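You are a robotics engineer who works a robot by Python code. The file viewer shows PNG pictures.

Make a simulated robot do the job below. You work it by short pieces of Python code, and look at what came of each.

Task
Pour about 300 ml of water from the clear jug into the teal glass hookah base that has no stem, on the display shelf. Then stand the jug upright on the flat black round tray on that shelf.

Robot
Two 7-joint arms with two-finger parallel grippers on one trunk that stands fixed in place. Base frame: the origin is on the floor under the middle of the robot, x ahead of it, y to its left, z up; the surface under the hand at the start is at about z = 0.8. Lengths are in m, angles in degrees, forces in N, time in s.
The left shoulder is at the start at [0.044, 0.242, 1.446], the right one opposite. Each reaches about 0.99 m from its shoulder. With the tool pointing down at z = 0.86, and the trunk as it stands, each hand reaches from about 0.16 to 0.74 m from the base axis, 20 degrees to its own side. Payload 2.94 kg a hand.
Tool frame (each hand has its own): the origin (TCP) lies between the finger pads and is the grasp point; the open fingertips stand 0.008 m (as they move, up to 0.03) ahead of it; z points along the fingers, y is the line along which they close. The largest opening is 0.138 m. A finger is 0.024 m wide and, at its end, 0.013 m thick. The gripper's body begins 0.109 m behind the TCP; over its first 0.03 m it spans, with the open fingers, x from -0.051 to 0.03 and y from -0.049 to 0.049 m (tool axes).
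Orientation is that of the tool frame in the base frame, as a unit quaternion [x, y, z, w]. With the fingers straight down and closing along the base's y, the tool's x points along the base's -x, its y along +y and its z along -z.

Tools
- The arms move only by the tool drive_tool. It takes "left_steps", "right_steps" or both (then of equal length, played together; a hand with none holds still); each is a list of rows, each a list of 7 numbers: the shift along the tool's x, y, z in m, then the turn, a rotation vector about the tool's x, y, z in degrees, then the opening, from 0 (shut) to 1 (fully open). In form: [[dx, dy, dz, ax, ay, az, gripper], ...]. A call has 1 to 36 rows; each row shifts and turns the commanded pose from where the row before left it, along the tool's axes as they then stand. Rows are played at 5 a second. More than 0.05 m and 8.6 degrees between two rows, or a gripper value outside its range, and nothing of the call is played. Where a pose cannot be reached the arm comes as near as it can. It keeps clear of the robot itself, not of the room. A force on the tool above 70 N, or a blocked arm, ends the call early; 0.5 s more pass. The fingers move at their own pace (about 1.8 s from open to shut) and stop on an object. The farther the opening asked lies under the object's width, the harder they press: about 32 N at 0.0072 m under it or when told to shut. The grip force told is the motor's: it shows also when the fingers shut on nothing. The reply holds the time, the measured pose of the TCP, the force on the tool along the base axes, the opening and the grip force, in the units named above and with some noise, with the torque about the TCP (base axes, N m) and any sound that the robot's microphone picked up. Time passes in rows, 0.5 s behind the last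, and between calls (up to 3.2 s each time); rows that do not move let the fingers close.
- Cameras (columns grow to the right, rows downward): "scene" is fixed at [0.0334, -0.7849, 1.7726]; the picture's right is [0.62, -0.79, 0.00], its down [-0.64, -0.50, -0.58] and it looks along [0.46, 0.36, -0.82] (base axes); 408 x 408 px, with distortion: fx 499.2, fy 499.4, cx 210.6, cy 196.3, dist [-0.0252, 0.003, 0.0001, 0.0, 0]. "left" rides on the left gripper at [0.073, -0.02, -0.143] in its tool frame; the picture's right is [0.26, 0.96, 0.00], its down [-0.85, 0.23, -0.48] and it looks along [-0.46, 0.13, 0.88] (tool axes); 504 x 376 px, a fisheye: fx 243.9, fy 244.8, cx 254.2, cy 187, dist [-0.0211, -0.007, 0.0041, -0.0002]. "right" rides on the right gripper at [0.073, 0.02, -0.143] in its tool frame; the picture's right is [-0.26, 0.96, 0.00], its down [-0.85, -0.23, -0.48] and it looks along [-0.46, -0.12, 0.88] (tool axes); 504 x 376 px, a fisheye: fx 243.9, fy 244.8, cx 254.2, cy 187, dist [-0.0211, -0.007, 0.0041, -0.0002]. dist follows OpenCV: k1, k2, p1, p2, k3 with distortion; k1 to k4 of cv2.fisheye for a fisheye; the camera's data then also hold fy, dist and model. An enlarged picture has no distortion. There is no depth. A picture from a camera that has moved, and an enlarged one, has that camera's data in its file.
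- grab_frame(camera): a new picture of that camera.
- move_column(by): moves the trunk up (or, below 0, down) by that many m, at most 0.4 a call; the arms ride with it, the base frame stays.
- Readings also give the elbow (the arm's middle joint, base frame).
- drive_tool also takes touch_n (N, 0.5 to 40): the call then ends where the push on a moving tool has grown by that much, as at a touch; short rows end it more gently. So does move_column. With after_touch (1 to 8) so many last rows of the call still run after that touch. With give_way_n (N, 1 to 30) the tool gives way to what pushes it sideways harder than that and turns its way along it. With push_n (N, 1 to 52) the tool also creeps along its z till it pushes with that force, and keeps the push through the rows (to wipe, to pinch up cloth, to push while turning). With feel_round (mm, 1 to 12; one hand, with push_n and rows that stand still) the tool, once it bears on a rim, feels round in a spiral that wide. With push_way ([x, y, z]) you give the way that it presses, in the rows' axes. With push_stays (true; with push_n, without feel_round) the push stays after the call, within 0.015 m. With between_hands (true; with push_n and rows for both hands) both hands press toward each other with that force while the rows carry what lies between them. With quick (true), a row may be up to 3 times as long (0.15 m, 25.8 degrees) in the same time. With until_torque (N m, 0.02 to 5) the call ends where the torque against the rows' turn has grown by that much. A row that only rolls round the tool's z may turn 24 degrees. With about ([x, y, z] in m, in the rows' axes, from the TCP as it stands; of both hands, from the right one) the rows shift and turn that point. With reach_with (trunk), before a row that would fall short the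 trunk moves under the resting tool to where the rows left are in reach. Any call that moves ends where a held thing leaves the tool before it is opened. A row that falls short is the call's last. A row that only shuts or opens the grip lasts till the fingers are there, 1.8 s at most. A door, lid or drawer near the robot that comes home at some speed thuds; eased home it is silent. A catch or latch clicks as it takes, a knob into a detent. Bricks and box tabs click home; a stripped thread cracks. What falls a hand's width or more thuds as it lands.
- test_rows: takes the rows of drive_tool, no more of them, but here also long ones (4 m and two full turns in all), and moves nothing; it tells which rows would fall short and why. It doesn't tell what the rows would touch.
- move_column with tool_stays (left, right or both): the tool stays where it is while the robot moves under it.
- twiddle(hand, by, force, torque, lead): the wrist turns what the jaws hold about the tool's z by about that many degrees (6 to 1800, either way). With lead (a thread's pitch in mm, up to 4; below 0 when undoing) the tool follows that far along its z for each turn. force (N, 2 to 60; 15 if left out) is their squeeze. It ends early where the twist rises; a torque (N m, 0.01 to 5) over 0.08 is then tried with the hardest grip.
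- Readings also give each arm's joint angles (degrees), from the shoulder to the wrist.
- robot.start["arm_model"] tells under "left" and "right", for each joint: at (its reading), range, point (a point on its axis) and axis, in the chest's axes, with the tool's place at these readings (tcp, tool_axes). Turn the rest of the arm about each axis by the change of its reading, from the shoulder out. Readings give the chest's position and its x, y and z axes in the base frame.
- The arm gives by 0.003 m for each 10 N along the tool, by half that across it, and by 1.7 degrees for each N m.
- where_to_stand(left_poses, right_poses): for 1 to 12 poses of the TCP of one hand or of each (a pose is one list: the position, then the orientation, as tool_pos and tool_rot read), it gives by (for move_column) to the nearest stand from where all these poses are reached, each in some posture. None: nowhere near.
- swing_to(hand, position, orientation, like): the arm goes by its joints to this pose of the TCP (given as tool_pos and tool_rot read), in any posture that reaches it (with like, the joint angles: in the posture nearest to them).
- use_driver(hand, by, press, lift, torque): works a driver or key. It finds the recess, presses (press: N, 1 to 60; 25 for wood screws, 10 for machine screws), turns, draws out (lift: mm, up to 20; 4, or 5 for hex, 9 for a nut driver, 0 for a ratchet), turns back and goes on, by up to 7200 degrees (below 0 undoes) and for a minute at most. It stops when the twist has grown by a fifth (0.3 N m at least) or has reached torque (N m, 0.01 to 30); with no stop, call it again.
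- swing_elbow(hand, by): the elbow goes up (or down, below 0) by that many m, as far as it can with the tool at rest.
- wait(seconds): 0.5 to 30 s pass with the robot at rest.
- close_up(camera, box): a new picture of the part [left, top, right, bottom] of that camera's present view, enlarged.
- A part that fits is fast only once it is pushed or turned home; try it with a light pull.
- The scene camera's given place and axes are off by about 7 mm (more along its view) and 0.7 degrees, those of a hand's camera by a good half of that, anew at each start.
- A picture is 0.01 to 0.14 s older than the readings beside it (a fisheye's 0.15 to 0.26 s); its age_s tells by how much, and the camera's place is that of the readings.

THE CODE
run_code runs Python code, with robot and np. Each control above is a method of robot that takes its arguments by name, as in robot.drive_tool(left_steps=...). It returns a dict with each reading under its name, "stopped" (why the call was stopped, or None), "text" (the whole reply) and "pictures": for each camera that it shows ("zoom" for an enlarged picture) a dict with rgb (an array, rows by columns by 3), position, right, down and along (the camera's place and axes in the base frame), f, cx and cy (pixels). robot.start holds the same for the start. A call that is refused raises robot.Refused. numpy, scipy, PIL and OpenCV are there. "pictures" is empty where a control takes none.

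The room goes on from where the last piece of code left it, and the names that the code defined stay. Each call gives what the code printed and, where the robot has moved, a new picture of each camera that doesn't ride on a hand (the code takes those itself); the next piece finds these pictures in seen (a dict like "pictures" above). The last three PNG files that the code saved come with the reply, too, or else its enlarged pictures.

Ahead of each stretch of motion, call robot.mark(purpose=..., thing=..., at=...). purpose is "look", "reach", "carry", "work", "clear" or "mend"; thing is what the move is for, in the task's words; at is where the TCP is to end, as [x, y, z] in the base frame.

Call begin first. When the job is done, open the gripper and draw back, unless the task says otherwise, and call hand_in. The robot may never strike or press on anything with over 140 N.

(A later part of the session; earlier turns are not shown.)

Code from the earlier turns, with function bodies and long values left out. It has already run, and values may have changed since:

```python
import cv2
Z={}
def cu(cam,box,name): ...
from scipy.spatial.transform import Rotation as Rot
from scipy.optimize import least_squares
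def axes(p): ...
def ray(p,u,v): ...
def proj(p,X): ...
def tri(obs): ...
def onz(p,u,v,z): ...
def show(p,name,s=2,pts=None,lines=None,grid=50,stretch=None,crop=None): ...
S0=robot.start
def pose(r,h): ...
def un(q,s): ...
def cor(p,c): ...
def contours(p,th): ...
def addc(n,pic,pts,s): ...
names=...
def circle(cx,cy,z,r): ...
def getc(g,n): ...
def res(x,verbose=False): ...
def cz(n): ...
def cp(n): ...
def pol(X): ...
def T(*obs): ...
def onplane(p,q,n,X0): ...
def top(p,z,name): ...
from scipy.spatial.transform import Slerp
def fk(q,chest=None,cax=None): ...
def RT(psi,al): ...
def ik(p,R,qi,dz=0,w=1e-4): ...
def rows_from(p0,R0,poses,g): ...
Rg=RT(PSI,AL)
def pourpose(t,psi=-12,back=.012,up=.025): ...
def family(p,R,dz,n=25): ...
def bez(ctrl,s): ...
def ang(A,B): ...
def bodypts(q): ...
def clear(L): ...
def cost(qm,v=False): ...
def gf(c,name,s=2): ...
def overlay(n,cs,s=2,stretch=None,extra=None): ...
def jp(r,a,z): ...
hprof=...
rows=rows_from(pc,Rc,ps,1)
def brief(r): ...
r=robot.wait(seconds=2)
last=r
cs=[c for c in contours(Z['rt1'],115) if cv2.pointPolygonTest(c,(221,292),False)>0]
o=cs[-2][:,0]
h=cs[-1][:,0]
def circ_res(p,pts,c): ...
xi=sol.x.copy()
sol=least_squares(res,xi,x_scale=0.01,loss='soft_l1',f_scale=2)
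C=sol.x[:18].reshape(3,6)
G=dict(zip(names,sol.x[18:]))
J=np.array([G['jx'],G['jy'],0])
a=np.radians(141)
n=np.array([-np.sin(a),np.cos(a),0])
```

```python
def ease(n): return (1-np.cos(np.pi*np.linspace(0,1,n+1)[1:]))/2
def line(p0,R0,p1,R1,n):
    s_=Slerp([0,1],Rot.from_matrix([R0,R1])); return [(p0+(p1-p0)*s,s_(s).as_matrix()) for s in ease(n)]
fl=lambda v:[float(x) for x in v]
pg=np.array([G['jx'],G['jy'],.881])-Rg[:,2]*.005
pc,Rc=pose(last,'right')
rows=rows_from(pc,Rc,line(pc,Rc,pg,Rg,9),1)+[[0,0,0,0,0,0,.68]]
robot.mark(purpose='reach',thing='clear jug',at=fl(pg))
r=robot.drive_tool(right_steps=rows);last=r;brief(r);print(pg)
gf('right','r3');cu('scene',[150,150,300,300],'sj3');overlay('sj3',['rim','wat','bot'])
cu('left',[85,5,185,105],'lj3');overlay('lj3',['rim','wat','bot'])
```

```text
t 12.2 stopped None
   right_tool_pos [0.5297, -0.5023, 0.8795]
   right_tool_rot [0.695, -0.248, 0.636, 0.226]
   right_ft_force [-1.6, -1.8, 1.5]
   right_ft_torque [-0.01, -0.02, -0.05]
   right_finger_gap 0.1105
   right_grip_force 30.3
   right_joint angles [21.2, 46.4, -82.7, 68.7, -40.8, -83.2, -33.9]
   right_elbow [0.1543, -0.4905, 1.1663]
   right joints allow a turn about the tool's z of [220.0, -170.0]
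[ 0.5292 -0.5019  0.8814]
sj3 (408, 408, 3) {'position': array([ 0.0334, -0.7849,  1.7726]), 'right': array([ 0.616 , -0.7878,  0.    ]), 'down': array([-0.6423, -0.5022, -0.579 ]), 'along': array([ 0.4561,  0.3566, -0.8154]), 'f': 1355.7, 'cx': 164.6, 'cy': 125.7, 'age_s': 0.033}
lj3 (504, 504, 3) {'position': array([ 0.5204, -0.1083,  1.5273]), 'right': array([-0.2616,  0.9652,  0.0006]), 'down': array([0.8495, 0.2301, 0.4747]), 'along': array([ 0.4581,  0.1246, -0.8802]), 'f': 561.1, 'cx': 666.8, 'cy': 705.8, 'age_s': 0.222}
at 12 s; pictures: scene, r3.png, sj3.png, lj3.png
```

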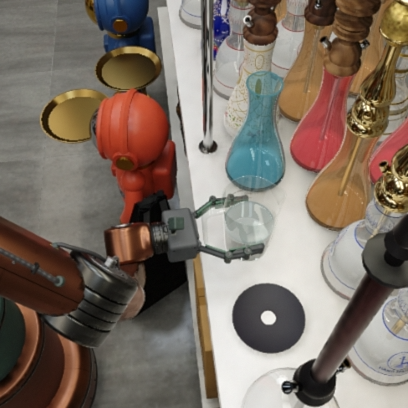

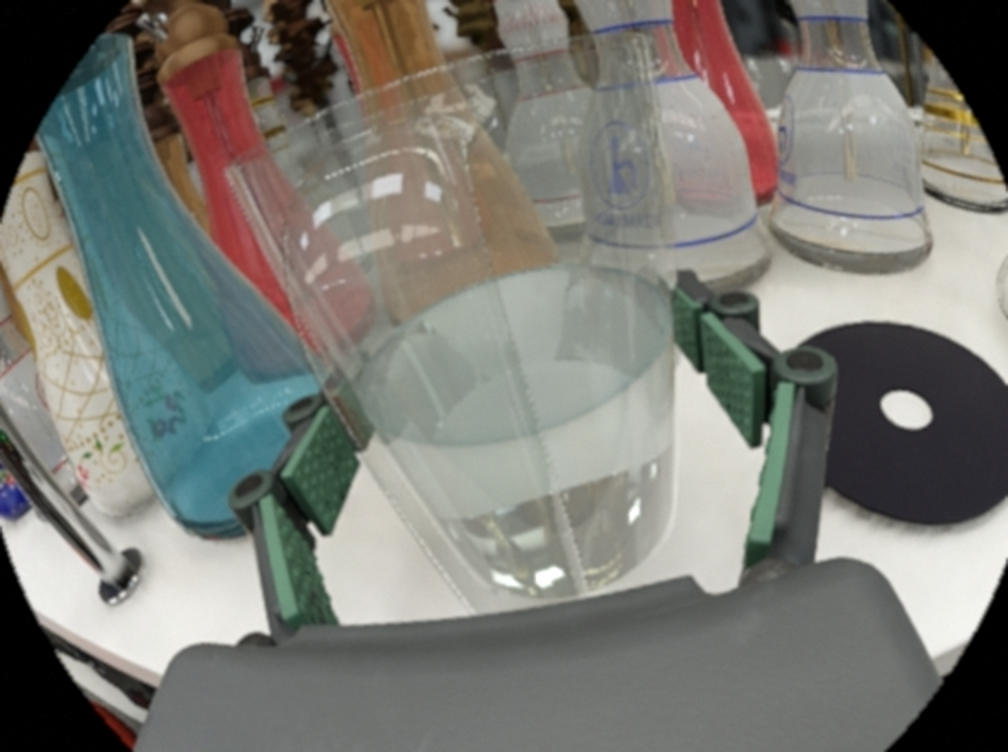

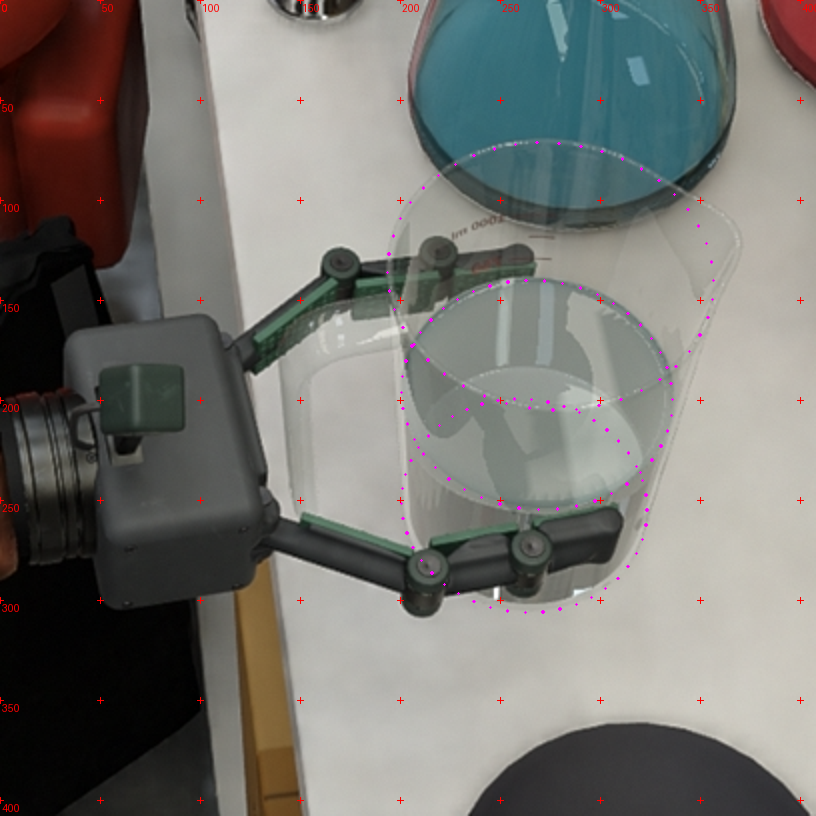

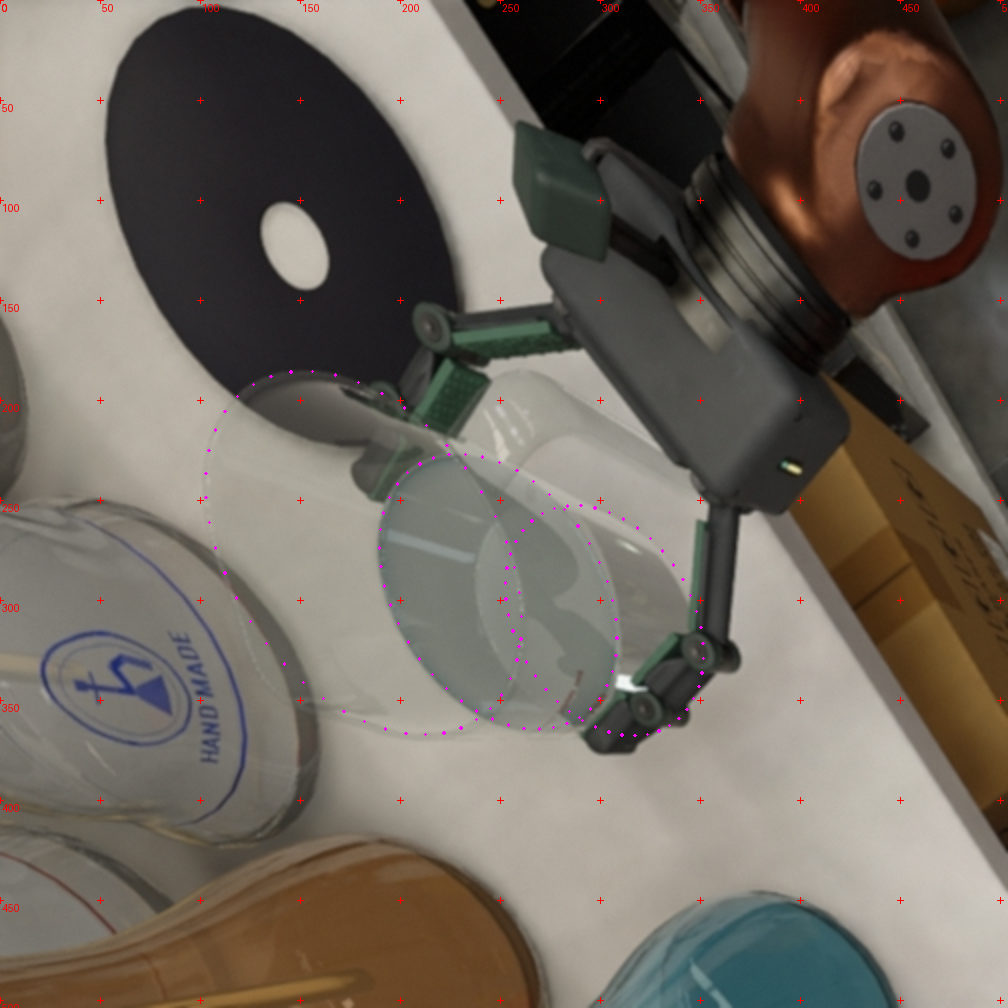

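```python
pG,RG=pose(last,'right')
PSJ=-39.3
RJ0=Rot.from_euler('z',PSJ,degrees=True).as_matrix();pJ0=np.array([G['jx'],G['jy'],.802])
RJt=RG.T@RJ0;pJt=RG.T@(pJ0-pG)   # jug in tool
H=G['rimz']-.802
def rj(h,a,off=0.,hs=.04):
    base=.0485+(.0578-.0485)*h/H+off
    return base+.0125*np.exp(-(a/np.radians(17))**2)*np.clip((h-(H-hs))/hs,0,1)**1.5
aa=np.radians(np.linspace(-180,180,91));hh=np.linspace(0,H,43)
A_,H_=np.meshgrid(aa,hh);R_=rj(H_,A_,.002)
JS=np.c_[(R_*np.cos(A_)).ravel(),(R_*np.sin(A_)).ravel(),H_.ravel()]
JR=np.c_[rj(H,aa,.001)*np.cos(aa),rj(H,aa,.001)*np.sin(aa),np.full_like(aa,H)]
JB=np.c_[.0504*np.cos(aa),.0504*np.sin(aa),np.full_like(aa,.001)]
g_=np.mgrid[-.06:.075:.0015,-.06:.06:.0015,.00475:H:.0015].reshape(3,-1).T
VOX=g_[np.hypot(g_[:,0],g_[:,1])<rj(g_[:,2],np.arctan2(g_[:,1],g_[:,0]),-.0003)];dv=1.5**3/1000
print('V0',(VOX[:,2]<G['watz']-.802).sum()*dv,'at 750 mark',(VOX[:,2]<.8987-.802).sum()*dv)
LIP=np.array([.0705,0,H])
def vol(t):
    u=np.array([-np.sin(np.radians(t)),0,np.cos(np.radians(t))]);return (VOX@u<LIP@u).sum()*dv
print([(t,round(vol(t))) for t in range(40,68,2)])
M=np.array([G['mx'],G['my'],1.0855])
prof=np.array([(.802,.068),(.83,.072),(.87,.066),(.93,.045),(.98,.032),(1.02,.030),(1.0855,.038)])
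zz=np.linspace(.802,1.0855,100);PR=np.c_[np.interp(zz,*prof.T),zz];PR=np.vstack([PR,np.c_[np.linspace(0,.038,15),np.full(15,1.0855)]])
def jugw(p,R,X=None): return ((JS if X is None else X)@RJt.T+pJt)@R.T+p
def clr(p,R):
    X=jugw(p,R);q=np.c_[np.hypot(X[:,0]-M[0],X[:,1]-M[1]),X[:,2]]
    return np.min(np.linalg.norm(q[:,None]-PR[None],axis=2))
PP=-18
def Rjug(psi,t): return Rot.from_euler('ZY',[psi,t],degrees=True).as_matrix()
def pourpose(t,back=.012,up=.025,psi=PP):
    R=Rjug(psi,t)@RJt.T;h=np.array([np.cos(np.radians(psi)),np.sin(np.radians(psi)),0])
    return M-h*back+[0,0,up]-R@(RJt@LIP+pJt),R
for t,b,u in [(30,.03,.04),(35,.025,.04),(38,.02,.038),(45,.012,.03),(48,.012,.028),(55,.012,.025),(62,.012,.022)]: print(t,b,u,round(clr(*pourpose(t,b,u)),4))
p1,R1=pourpose(38,.02,.038);print(p1)
ctrl=[pG,pG+[0,0,.12],[.53,-.41,1.09],p1]
ps=[]
for s in ease(28):
    k=np.clip((s-.12)/.88,0,1);k=k*k*(3-2*k)*.5+k*k*.5
    k2=np.clip((s-.35)/.65,0,1)**1.7
    ps.append((bez(ctrl,s),Rjug(PSJ+(PP-PSJ)*k,38*k2)@RJt.T))
print([round(clr(*x),3) for x in ps])
rows=rows_from(pG,RG,ps,.68)
print(np.linalg.norm(np.array(rows)[:,:3],axis=1).round(3),np.linalg.norm(np.array(rows)[:,3:6],axis=1).round(1))
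print(robot.test_rows(right_steps=rows_from(pG,RG,ps+[pourpose(50),pourpose(66)],.68))['text'])
```

```text
V0 666.923625 at 750 mark 760.65075
[(40, 881), (42, 842), (44, 802), (46, 759), (48, 714), (50, 665), (52, 612), (54, 557), (56, 498), (58, 438), (60, 381), (62, 326), (64, 273), (66, 224)]
30 0.03 0.04 0.0253
35 0.025 0.04 0.025
38 0.02 0.038 0.0221
45 0.012 0.03 0.0155
48 0.012 0.028 0.0158
55 0.012 0.025 0.0173
62 0.012 0.022 0.0182
[ 0.5862 -0.3605  1.0983]
[np.float64(0.084), np.float64(0.084), np.float64(0.085), np.float64(0.085), np.float64(0.085), np.float64(0.085), np.float64(0.085), np.float64(0.086), np.float64(0.086), np.float64(0.086), np.float64(0.087), np.float64(0.088), np.float64(0.088), np.float64(0.083), np.float64(0.077), np.float64(0.071), np.float64(0.065), np.float64(0.059), np.float64(0.054), np.float64(0.048), np.float64(0.043), np.float64(0.038), np.float64(0.034), np.float64(0.03), np.float64(0.027), np.float64(0.024), np.float64(0.023), np.float64(0.022)]
[0.001 0.003 0.006 0.008 0.009 0.011 0.013 0.014 0.015 0.016 0.017 0.017 0.017 0.017 0.016 0.016 0.015 0.014 0.012 0.011 0.01  0.009 0.007 0.006 0.005 0.004
 0.002 0.001] [0.  0.  0.  0.  0.  0.  0.  0.2 0.4 0.7 0.9 1.2 1.7 2.3 2.8 3.2 3.5 3.7 3.8 3.7 3.6 3.4 3.  2.6 2.1 1.6 1.  0.3]
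every row is in reach
at 12 s; pictures: scene
```

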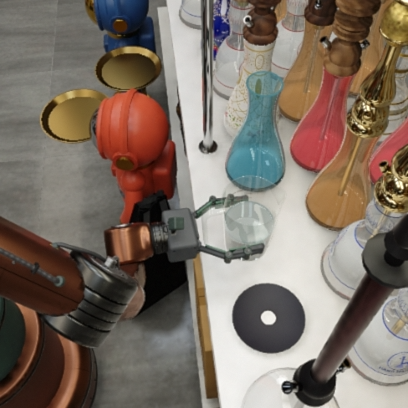

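```python
robot.mark(purpose='carry',thing='clear jug',at=fl(p1))
r=robot.drive_tool(right_steps=rows);last=r;brief(r)
r=robot.wait(seconds=3);last=r;brief(r);W1=r
pc,Rc=pose(last,'right');print(pc-p1,Rot.from_matrix(Rc@R1.T).as_rotvec(degrees=True))
def look(tag):
    pc,Rc=pose(last,'right');ex=np.vstack([jugw(pc,Rc,JR[::2]),jugw(pc,Rc,JB[::3]),jugw(pc,Rc,LIP[None])])
    for c,box in [('scene',[160,10,305,155]),('left',[72,50,182,160]),('right',[130,10,330,210])]:
        n=c[0]+tag;Z[n]=robot.close_up(camera=c,box=box)['pictures']['zoom'];overlay(n,['mouth'],extra=ex)
look('p4')
```

```text
t 19.0 stopped None
   right_tool_pos [0.588, -0.3619, 1.0989]
   right_tool_rot [0.906, -0.142, 0.394, 0.062]
   right_ft_force [0.8, -0.2, -7.9]
   right_ft_torque [-0.02, -0.07, -0.02]
   right_finger_gap 0.1105
   right_grip_force 31.9
   right_joint angles [43.4, 74.1, -73.1, 125.8, 13.7, -71.3, -79.5]
   right_elbow [0.2019, -0.577, 1.362]
   right joints allow a turn about the tool's z of [290.0, -130.0]
t 22.0 stopped None
   left_mean force [0.02, 0.01, -0.04]
   right_tool_pos [0.5875, -0.3612, 1.0994]
   right_tool_rot [0.906, -0.142, 0.394, 0.062]
   right_ft_force [0.7, -0.2, -8.0]
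   right_mean force [-0.16, 0.03, -8.04]
   right_ft_torque [-0.01, -0.06, -0.01]
   right_finger_gap 0.1105
   right_grip_force 31.8
   right_joint angles [43.4, 74.0, -73.1, 125.8, 13.7, -71.4, -79.5]
   right_elbow [0.2019, -0.577, 1.362]
[ 0.0013 -0.0007  0.0011] [-0.1701 -0.0644  0.1468]
at 22 s; pictures: scene, sp4.png, lp4.png, rp4.png
```

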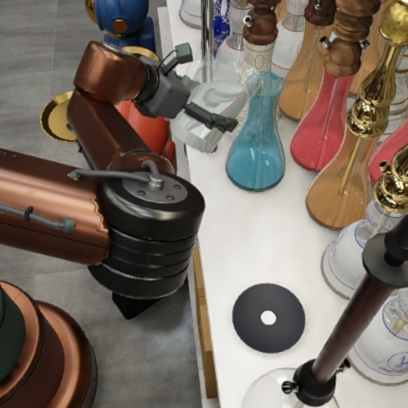

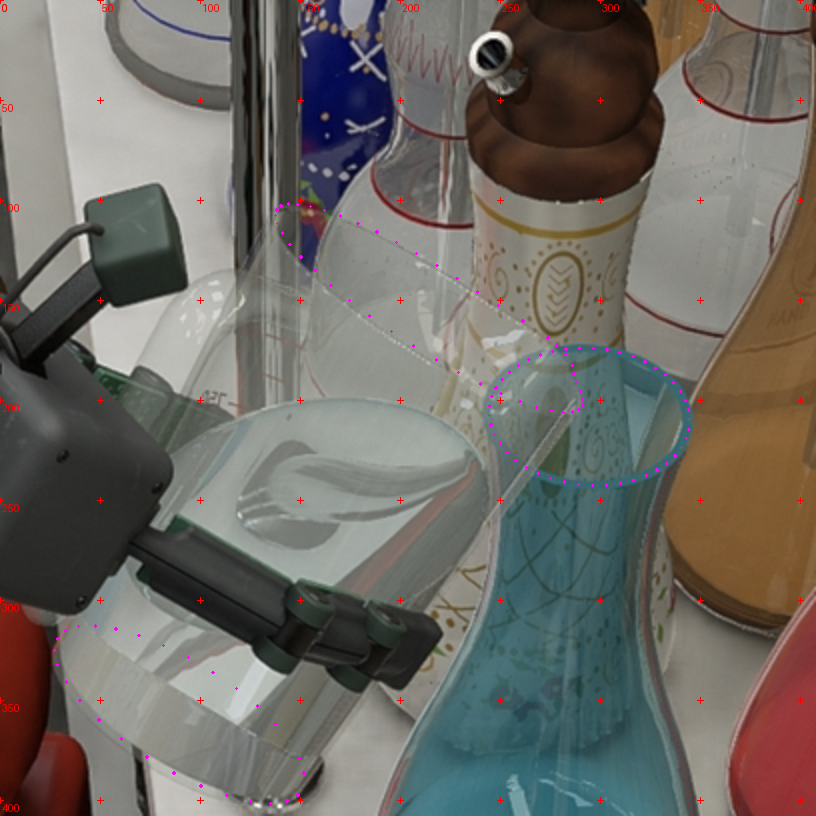

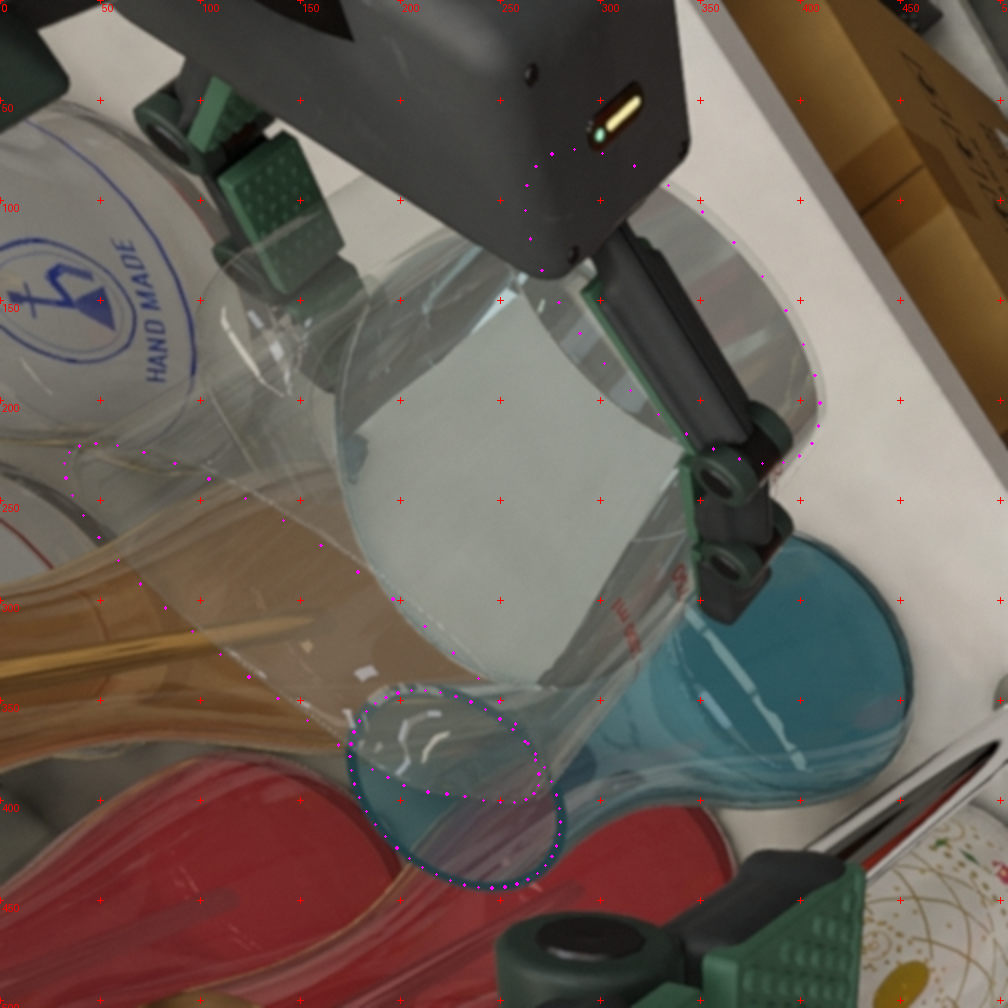

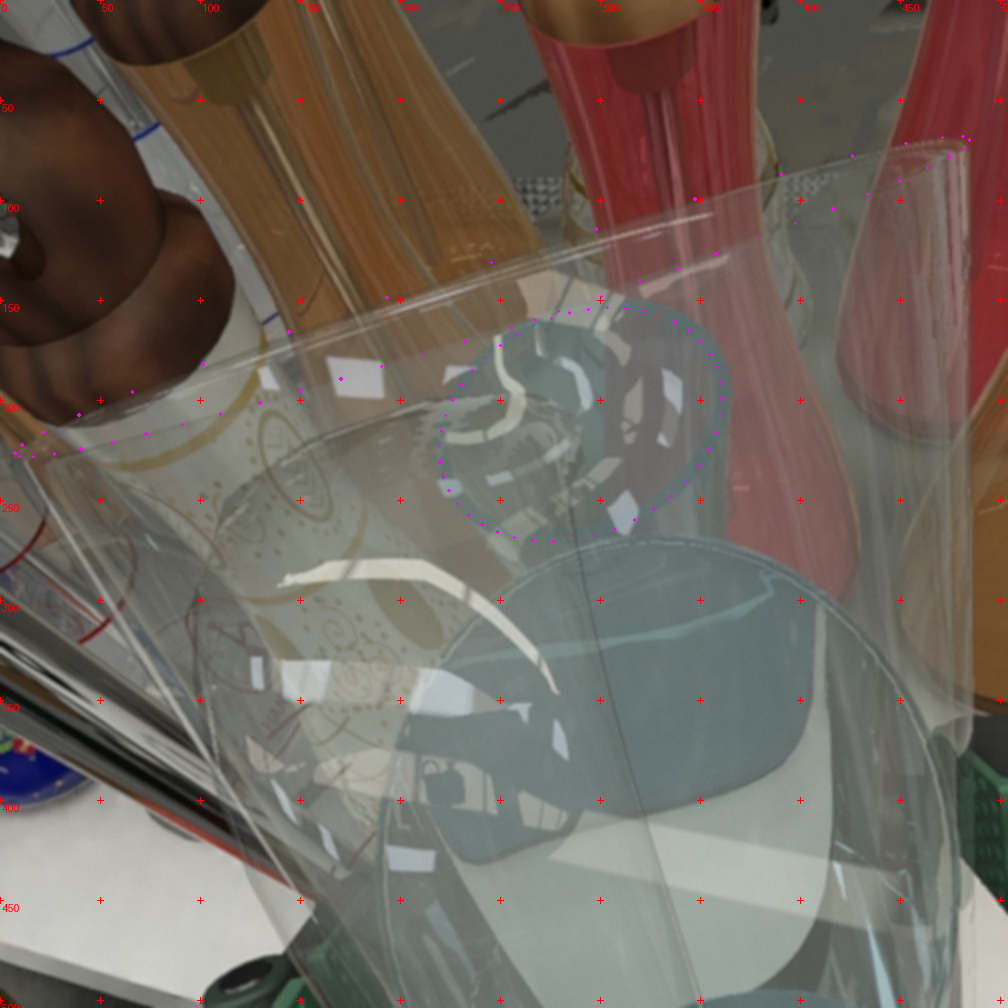

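```python
def pp(t): return pourpose(t,np.interp(t,[38,48,62],[.02,.009,.009]),np.interp(t,[38,48,62],[.038,.027,.021]))
ts=[38.5,39.6,41,42.5,44,45.4,46.6,47.6,48.4,49]+list(np.linspace(49,56,17)[1:])
ps=[pp(t) for t in ts];print(min(clr(*x) for x in ps[::3]))
pc,Rc=pose(last,'right')
robot.mark(purpose='work',thing='pour water from the clear jug into the teal glass hookah base',at=fl(pp(61)[0]))
r=robot.drive_tool(right_steps=rows_from(pc,Rc,ps,.68));last=r;brief(r)
def look2(tag):
    for c,box in [('scene',[190,50,335,195]),('left',[78,85,173,160]),('right',[190,15,310,135])]:
        n=c[0]+tag;Z[n]=robot.close_up(camera=c,box=box)['pictures']['zoom'];show(Z[n],n,2,grid=0)
look2('p5')
for i in range(2):
    r=robot.wait(seconds=1);last=r;print(r['time'],r['right_mean force'])
```

```text
0.013733849035899044
t 27.6 stopped None
   right_tool_pos [0.594, -0.3616, 1.1201]
   right_tool_rot [0.956, -0.154, 0.246, 0.04]
   right_ft_force [0.3, -0.2, -8.5]
   right_ft_torque [-0.01, -0.02, 0.0]
   right_finger_gap 0.1105
   right_grip_force 32.1
   right_joint angles [54.5, 75.7, -69.3, 122.4, 48.2, -71.6, -93.8]
   right_elbow [0.2262, -0.5721, 1.403]
   right joints allow a turn about the tool's z of [360.0, -80.0]
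29.6 [-0.01, 0.09, -8.31]
30.6 [0.11, 0.13, -8.0]
at 31 s; pictures: scene, sp5.png, lp5.png, rp5.png
```

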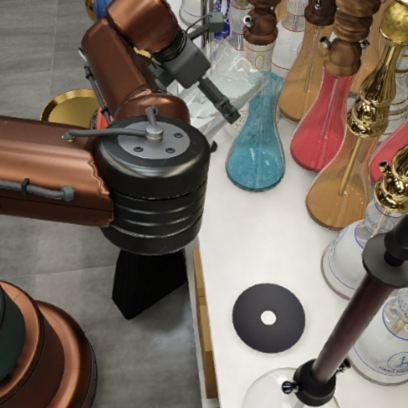

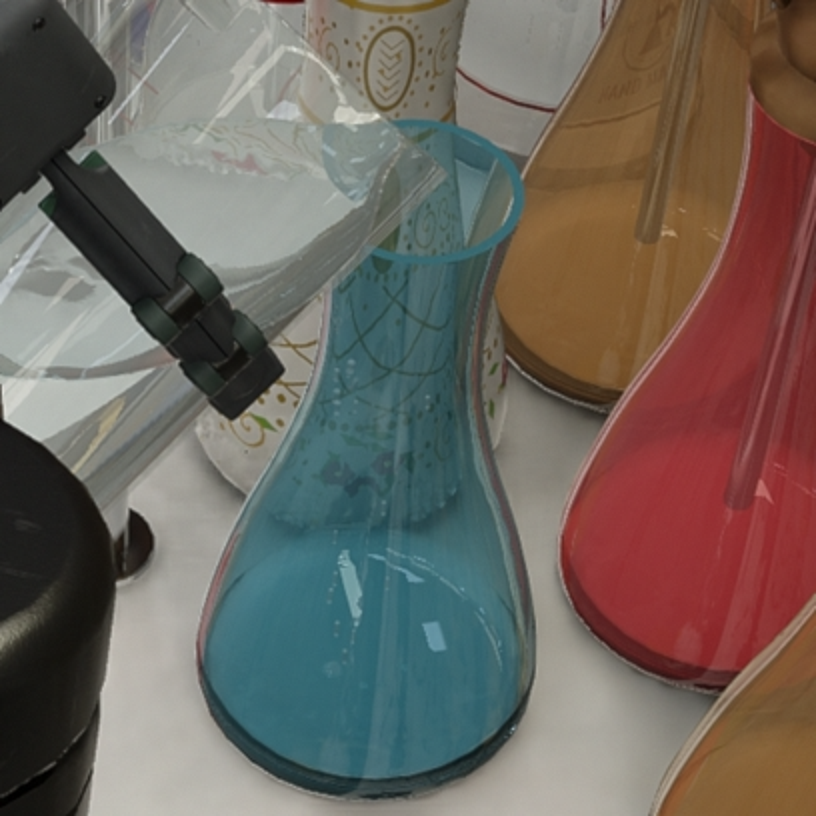

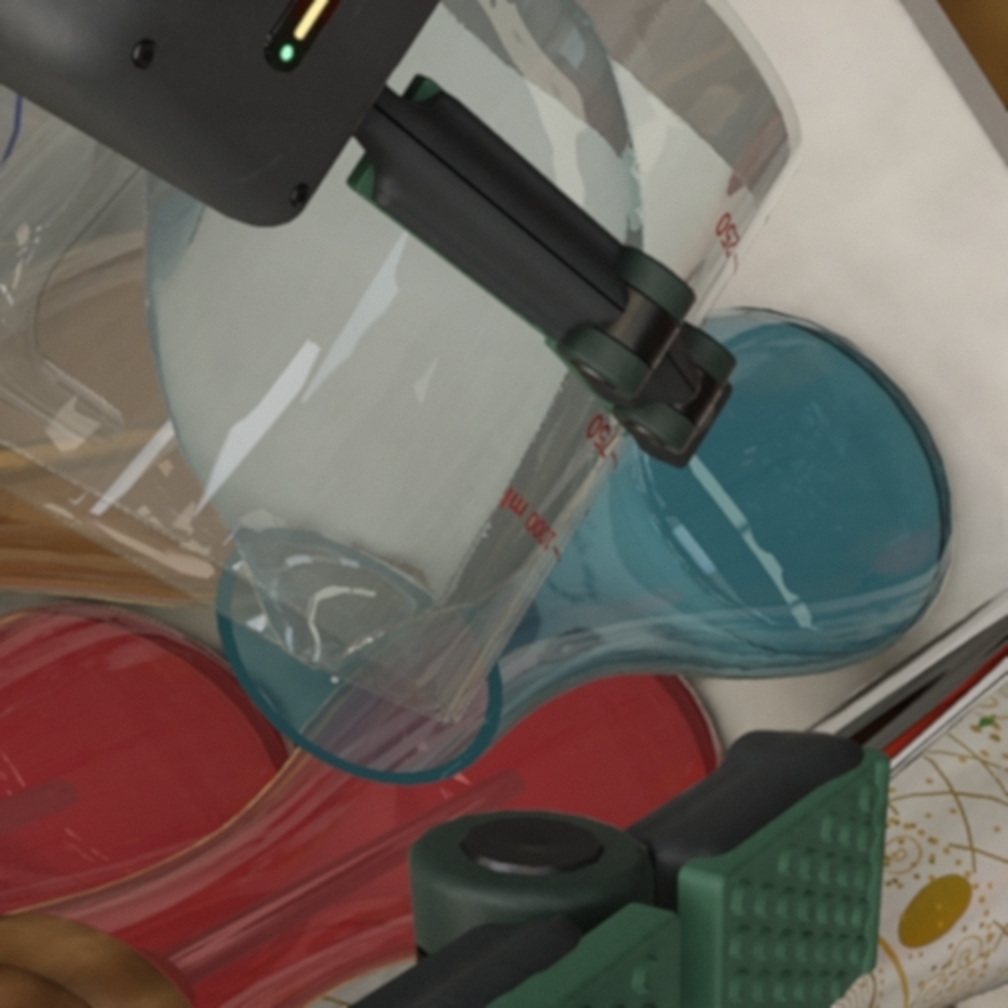

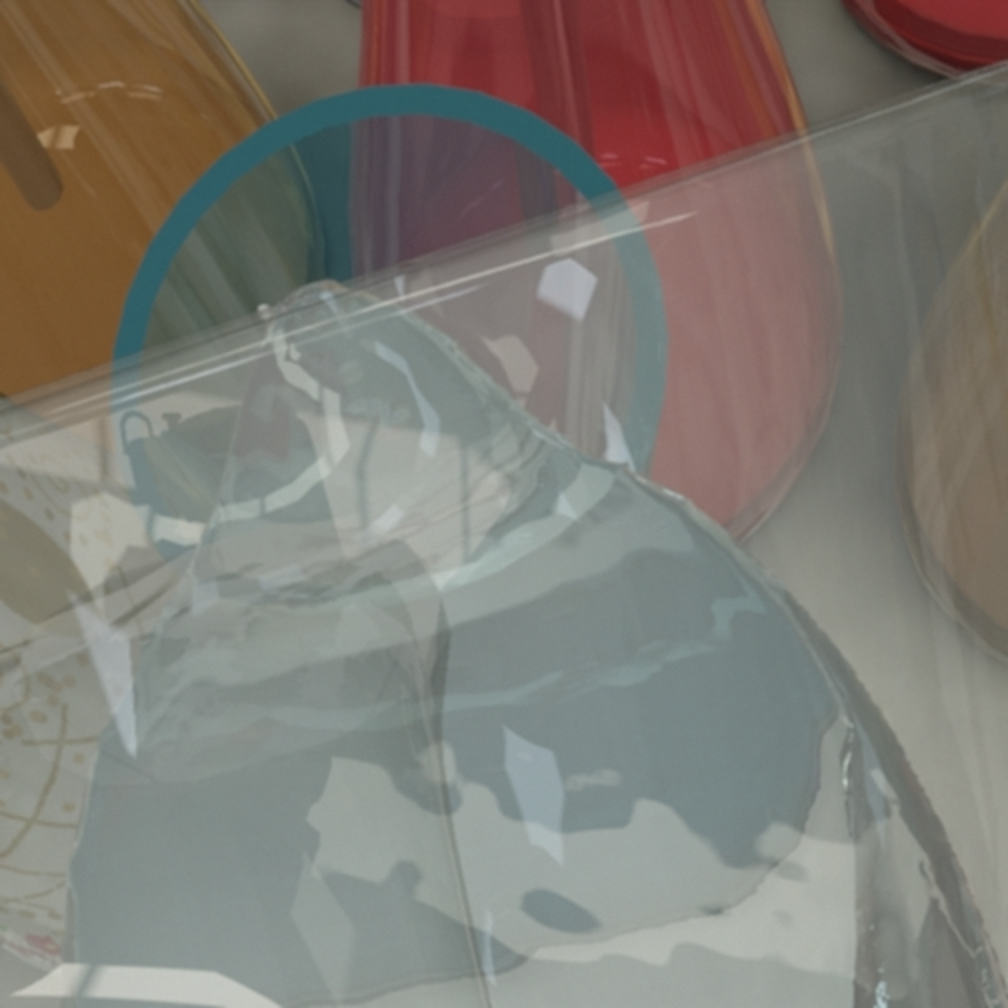

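```python
pc,Rc=pose(last,'right');lipw=jugw(pc,Rc,LIP[None])[0];print(lipw,M,Rot.from_matrix(Rc@RJt).as_euler('ZYX',degrees=True))
ex=np.vstack([jugw(pc,Rc,JR[::2]),jugw(pc,Rc,JB[::3]),[[lipw[0],lipw[1],z] for z in np.linspace(.81,lipw[2],10)]])
for c,box in [('scene',[165,30,330,195]),('left',[72,55,182,160]),('right',[130,5,330,205])]:
    n=c[0]+'p6';Z[n]=robot.close_up(camera=c,box=box)['pictures']['zoom'];overlay(n,['mouth'],extra=ex,s=3 if c=='scene' else 2)
```

```text
[ 0.7049 -0.3982  1.1083] [ 0.7143 -0.4021  1.0855] [-18.3006  56.1801  -0.1804]
at 35 s; pictures: sp6.png, lp6.png, rp6.png
```

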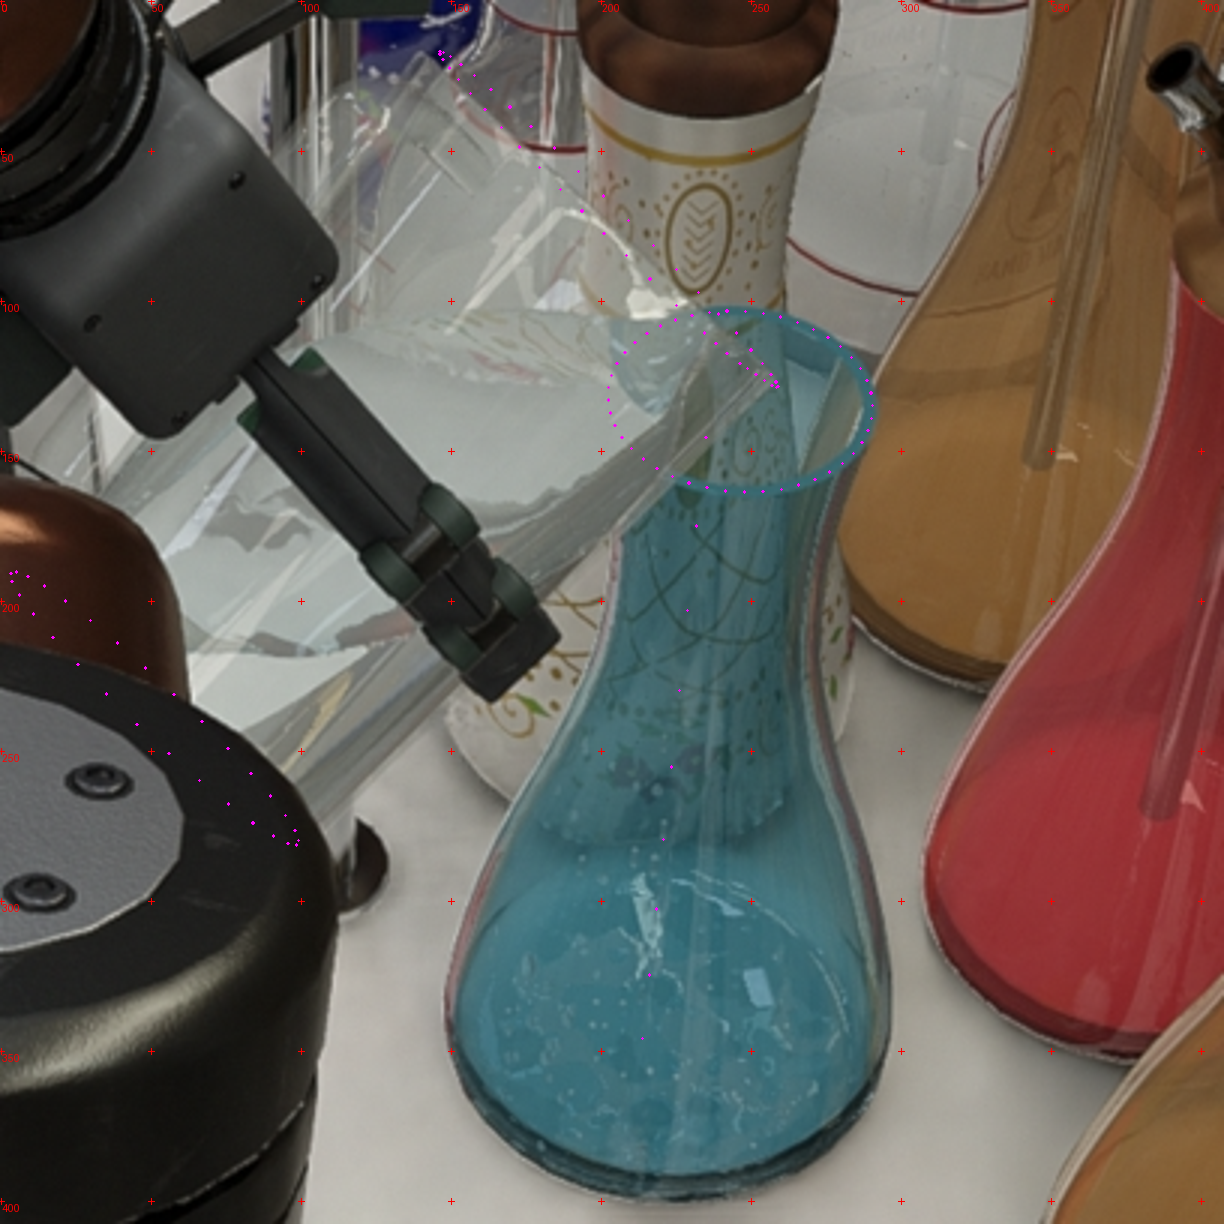

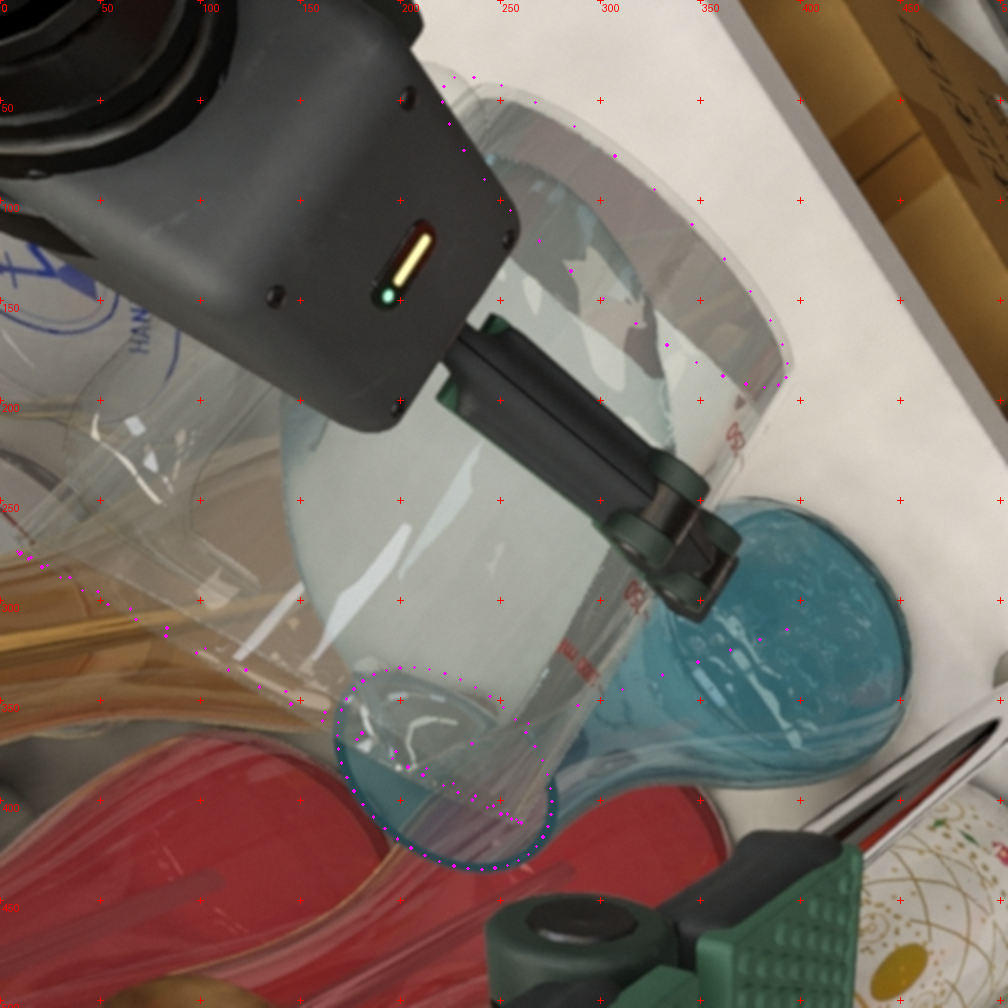

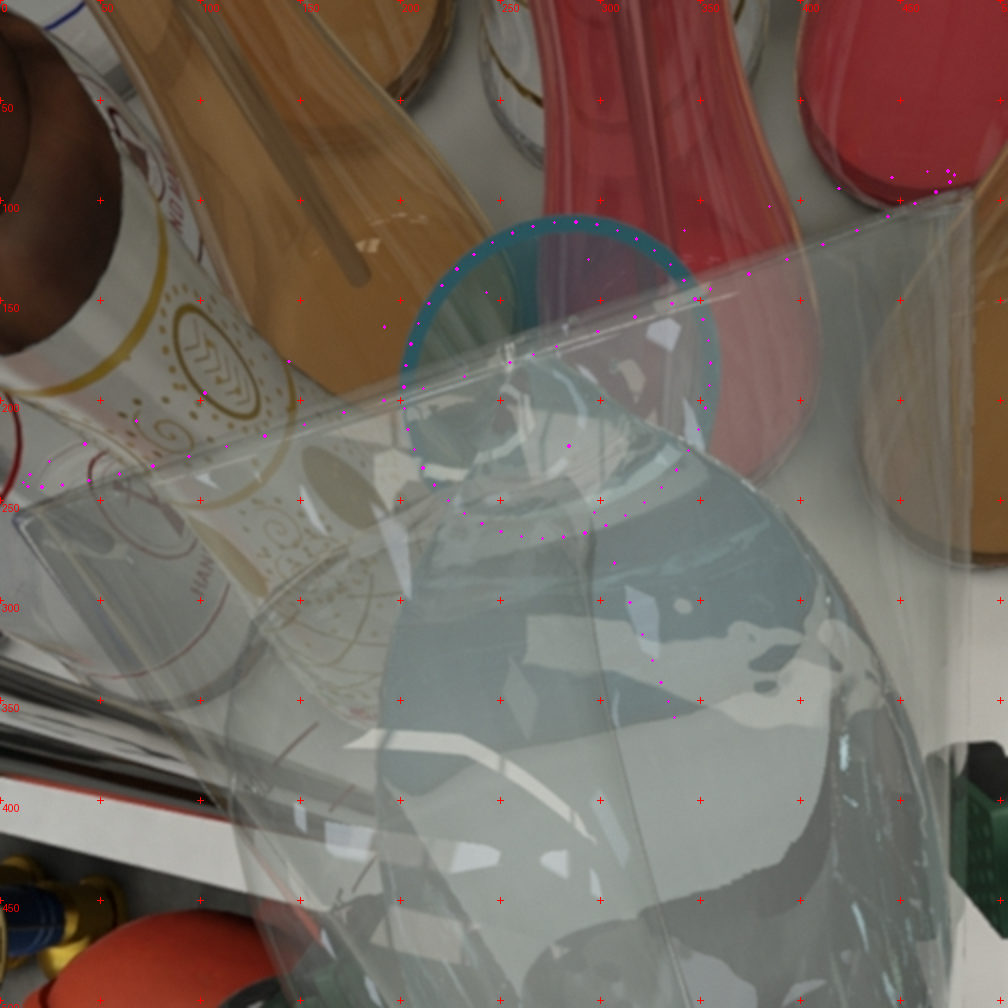

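```python
def pp(t): return pourpose(t,np.interp(t,[56,59],[.009,.005]),np.interp(t,[56,62,70],[.0235,.019,.016]))
LOG=[]
def weigh(s,t):
    global last
    r=robot.wait(seconds=s);last=r;LOG.append((r['time']-s/2,s,t,-r['right_mean force'][2]))
    print(r['time'],'tilt',t,r['right_mean force'],r['right_ft_torque'],[ (k,r[k]) for k in r if 'sound' in k]);return -r['right_mean force'][2]
ps=[pp(t) for t in np.linspace(56,61.5,17)[1:]]
r=robot.drive_tool(right_steps=rows_from(*pp(56),ps,.68));last=r;brief(r)
look2('p7')
for i in range(2): weigh(1.5,61.5)
```

```text
t 41.7 stopped None
   right_tool_pos [0.599, -0.3633, 1.1272]
   right_tool_rot [0.967, -0.156, 0.199, 0.029]
   right_ft_force [0.0, 0.9, -7.7]
   right_ft_torque [-0.01, -0.03, 0.0]
   right_finger_gap 0.1105
   right_grip_force 32.0
   right_joint angles [57.5, 75.2, -68.1, 118.7, 58.2, -72.5, -99.3]
   right_elbow [0.2334, -0.5699, 1.4134]
   right joints allow a turn about the tool's z of [320.0, -80.0]
44.4 tilt 61.5 [0.08, 0.11, -7.22] [-0.01, -0.05, 0.0] []
45.9 tilt 61.5 [-0.07, 0.0, -7.02] [-0.02, -0.09, 0.01] []
at 46 s; pictures: scene, sp7.png, lp7.png, rp7.png
```

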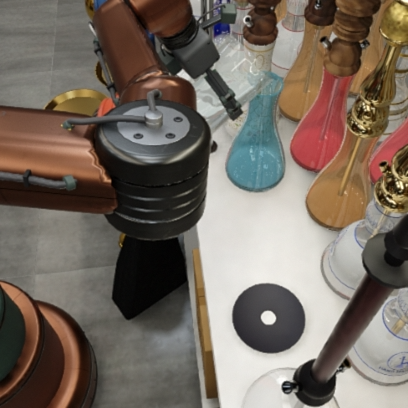

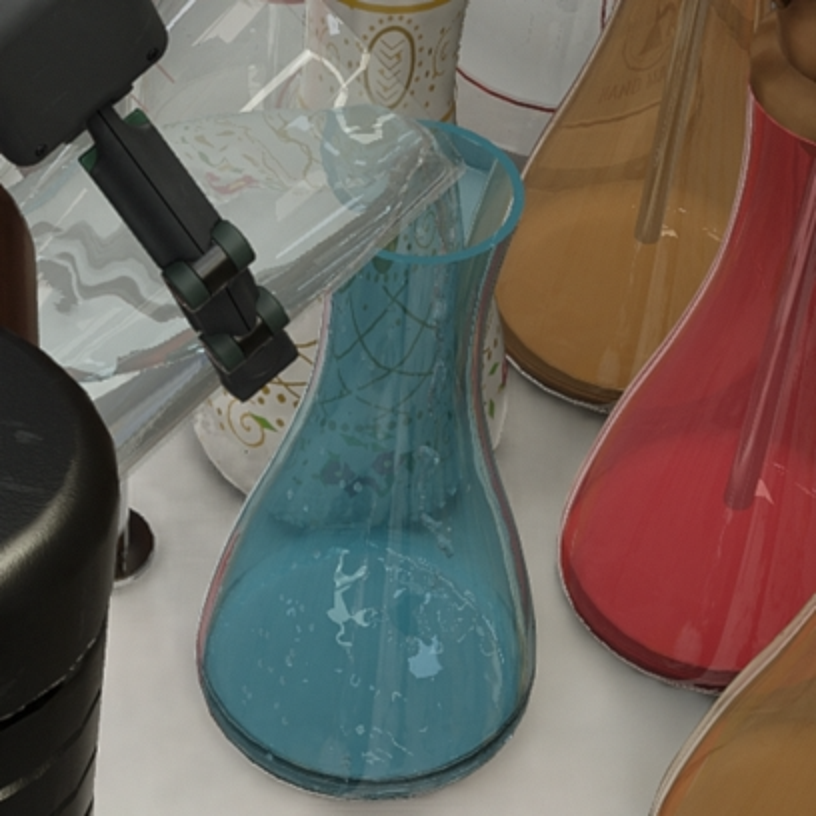

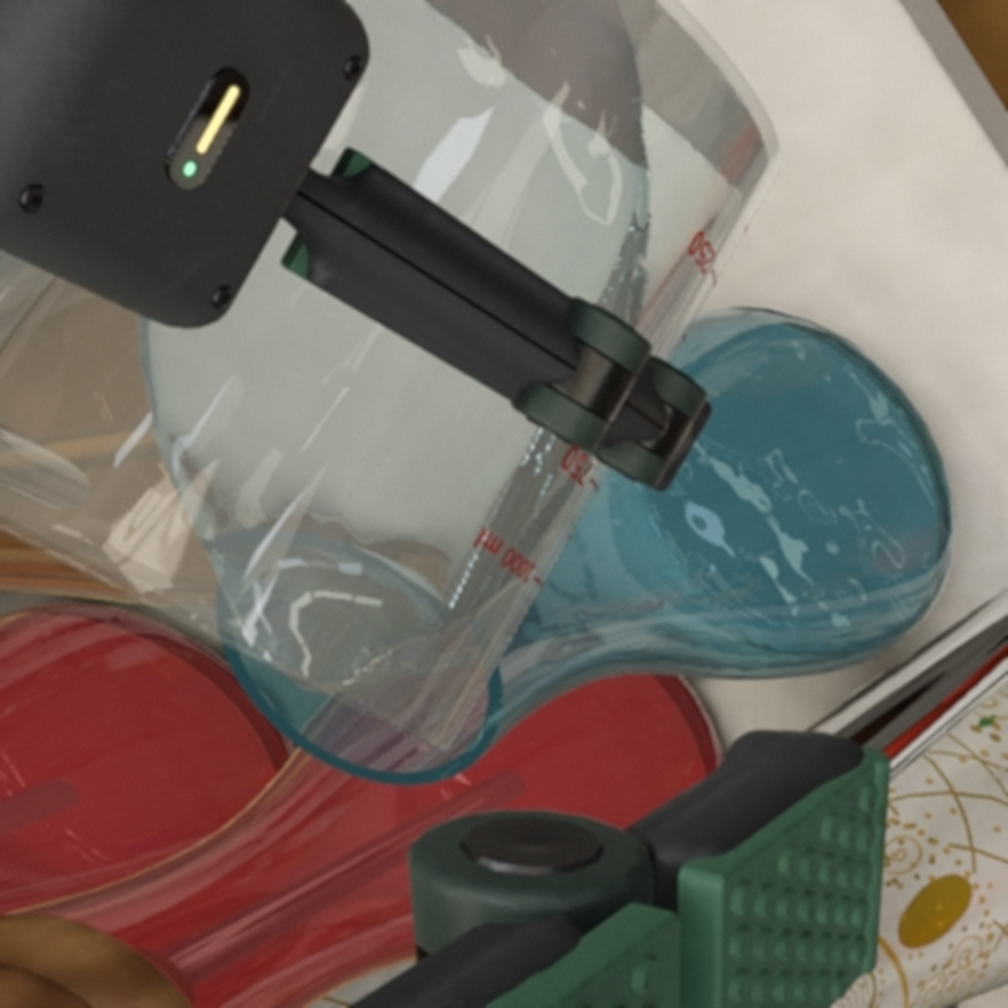

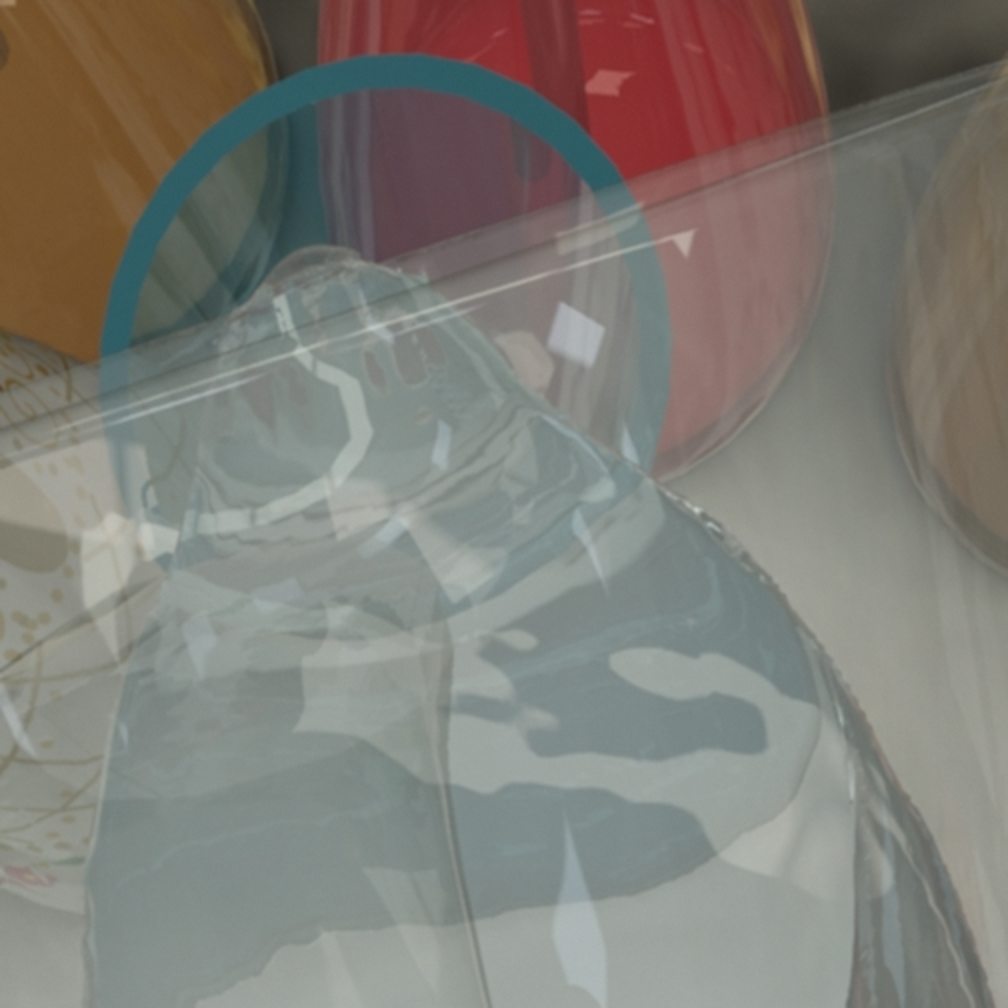

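```python
def pp(t): return pourpose(t,np.interp(t,[48,56,59],[.009,.007,.005]),np.interp(t,[48,56,62,70],[.027,.0235,.019,.016]))
t=61.5
def tilt(t1,n):
    global t,last
    r=robot.drive_tool(right_steps=rows_from(*pp(t),[pp(x) for x in np.linspace(t,t1,n+1)[1:]],.68));last=r;t=t1
    assert r['stopped'] is None,r['text']
tilt(64.5,10)
for i in range(16):
    w=weigh(1.5,t)
    L=np.array(LOG[-3:]);k=np.polyfit(L[:,0],L[:,3],1);ws=np.polyval(k,L[-1,0]) if i>=2 else w
    if ws<=5.33: break
    d=1.3 if ws>6.2 else (.9 if ws>5.75 else .4)
    if t+d>75: break
    tilt(t+d,3 if d>.5 else 1)
ts=[t-(t-55)*s for s in ease(10)]
r=robot.drive_tool(right_steps=rows_from(*pp(t),[pp(x) for x in ts],.68));last=r;tmax=t;t=55;brief(r)
weigh(6,t)
look2('p8')
```

```text
53.1 tilt 64.5 [0.1, 0.02, -6.43] [-0.01, -0.06, 0.0] []
55.7 tilt 65.8 [0.0, 0.09, -6.36] [-0.03, -0.03, 0.0] []
58.1 tilt 67.1 [-0.01, 0.19, -5.76] [-0.03, -0.04, 0.03] []
60.6 tilt 68.0 [-0.2, -0.21, -5.4] [-0.02, 0.0, -0.01] []
62.9 tilt 68.4 [-0.13, -0.22, -4.87] [0.0, -0.07, 0.03] []
t 65.3 stopped None
   right_tool_pos [0.5964, -0.3628, 1.1202]
   right_tool_rot [0.955, -0.154, 0.251, 0.038]
   right_ft_force [0.5, -0.4, -4.7]
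   right_ft_torque [-0.01, -0.03, 0.01]
   right_finger_gap 0.1105
   right_grip_force 31.9
   right_joint angles [54.0, 75.6, -69.1, 122.1, 47.2, -71.2, -93.6]
   right_elbow [0.224, -0.5714, 1.4055]
   right joints allow a turn about the tool's z of [360.0, -90.0]
71.3 tilt 55 [0.1, 0.11, -4.94] [-0.01, -0.06, -0.01] []
at 71 s; pictures: scene, sp8.png, lp8.png, rp8.png
```

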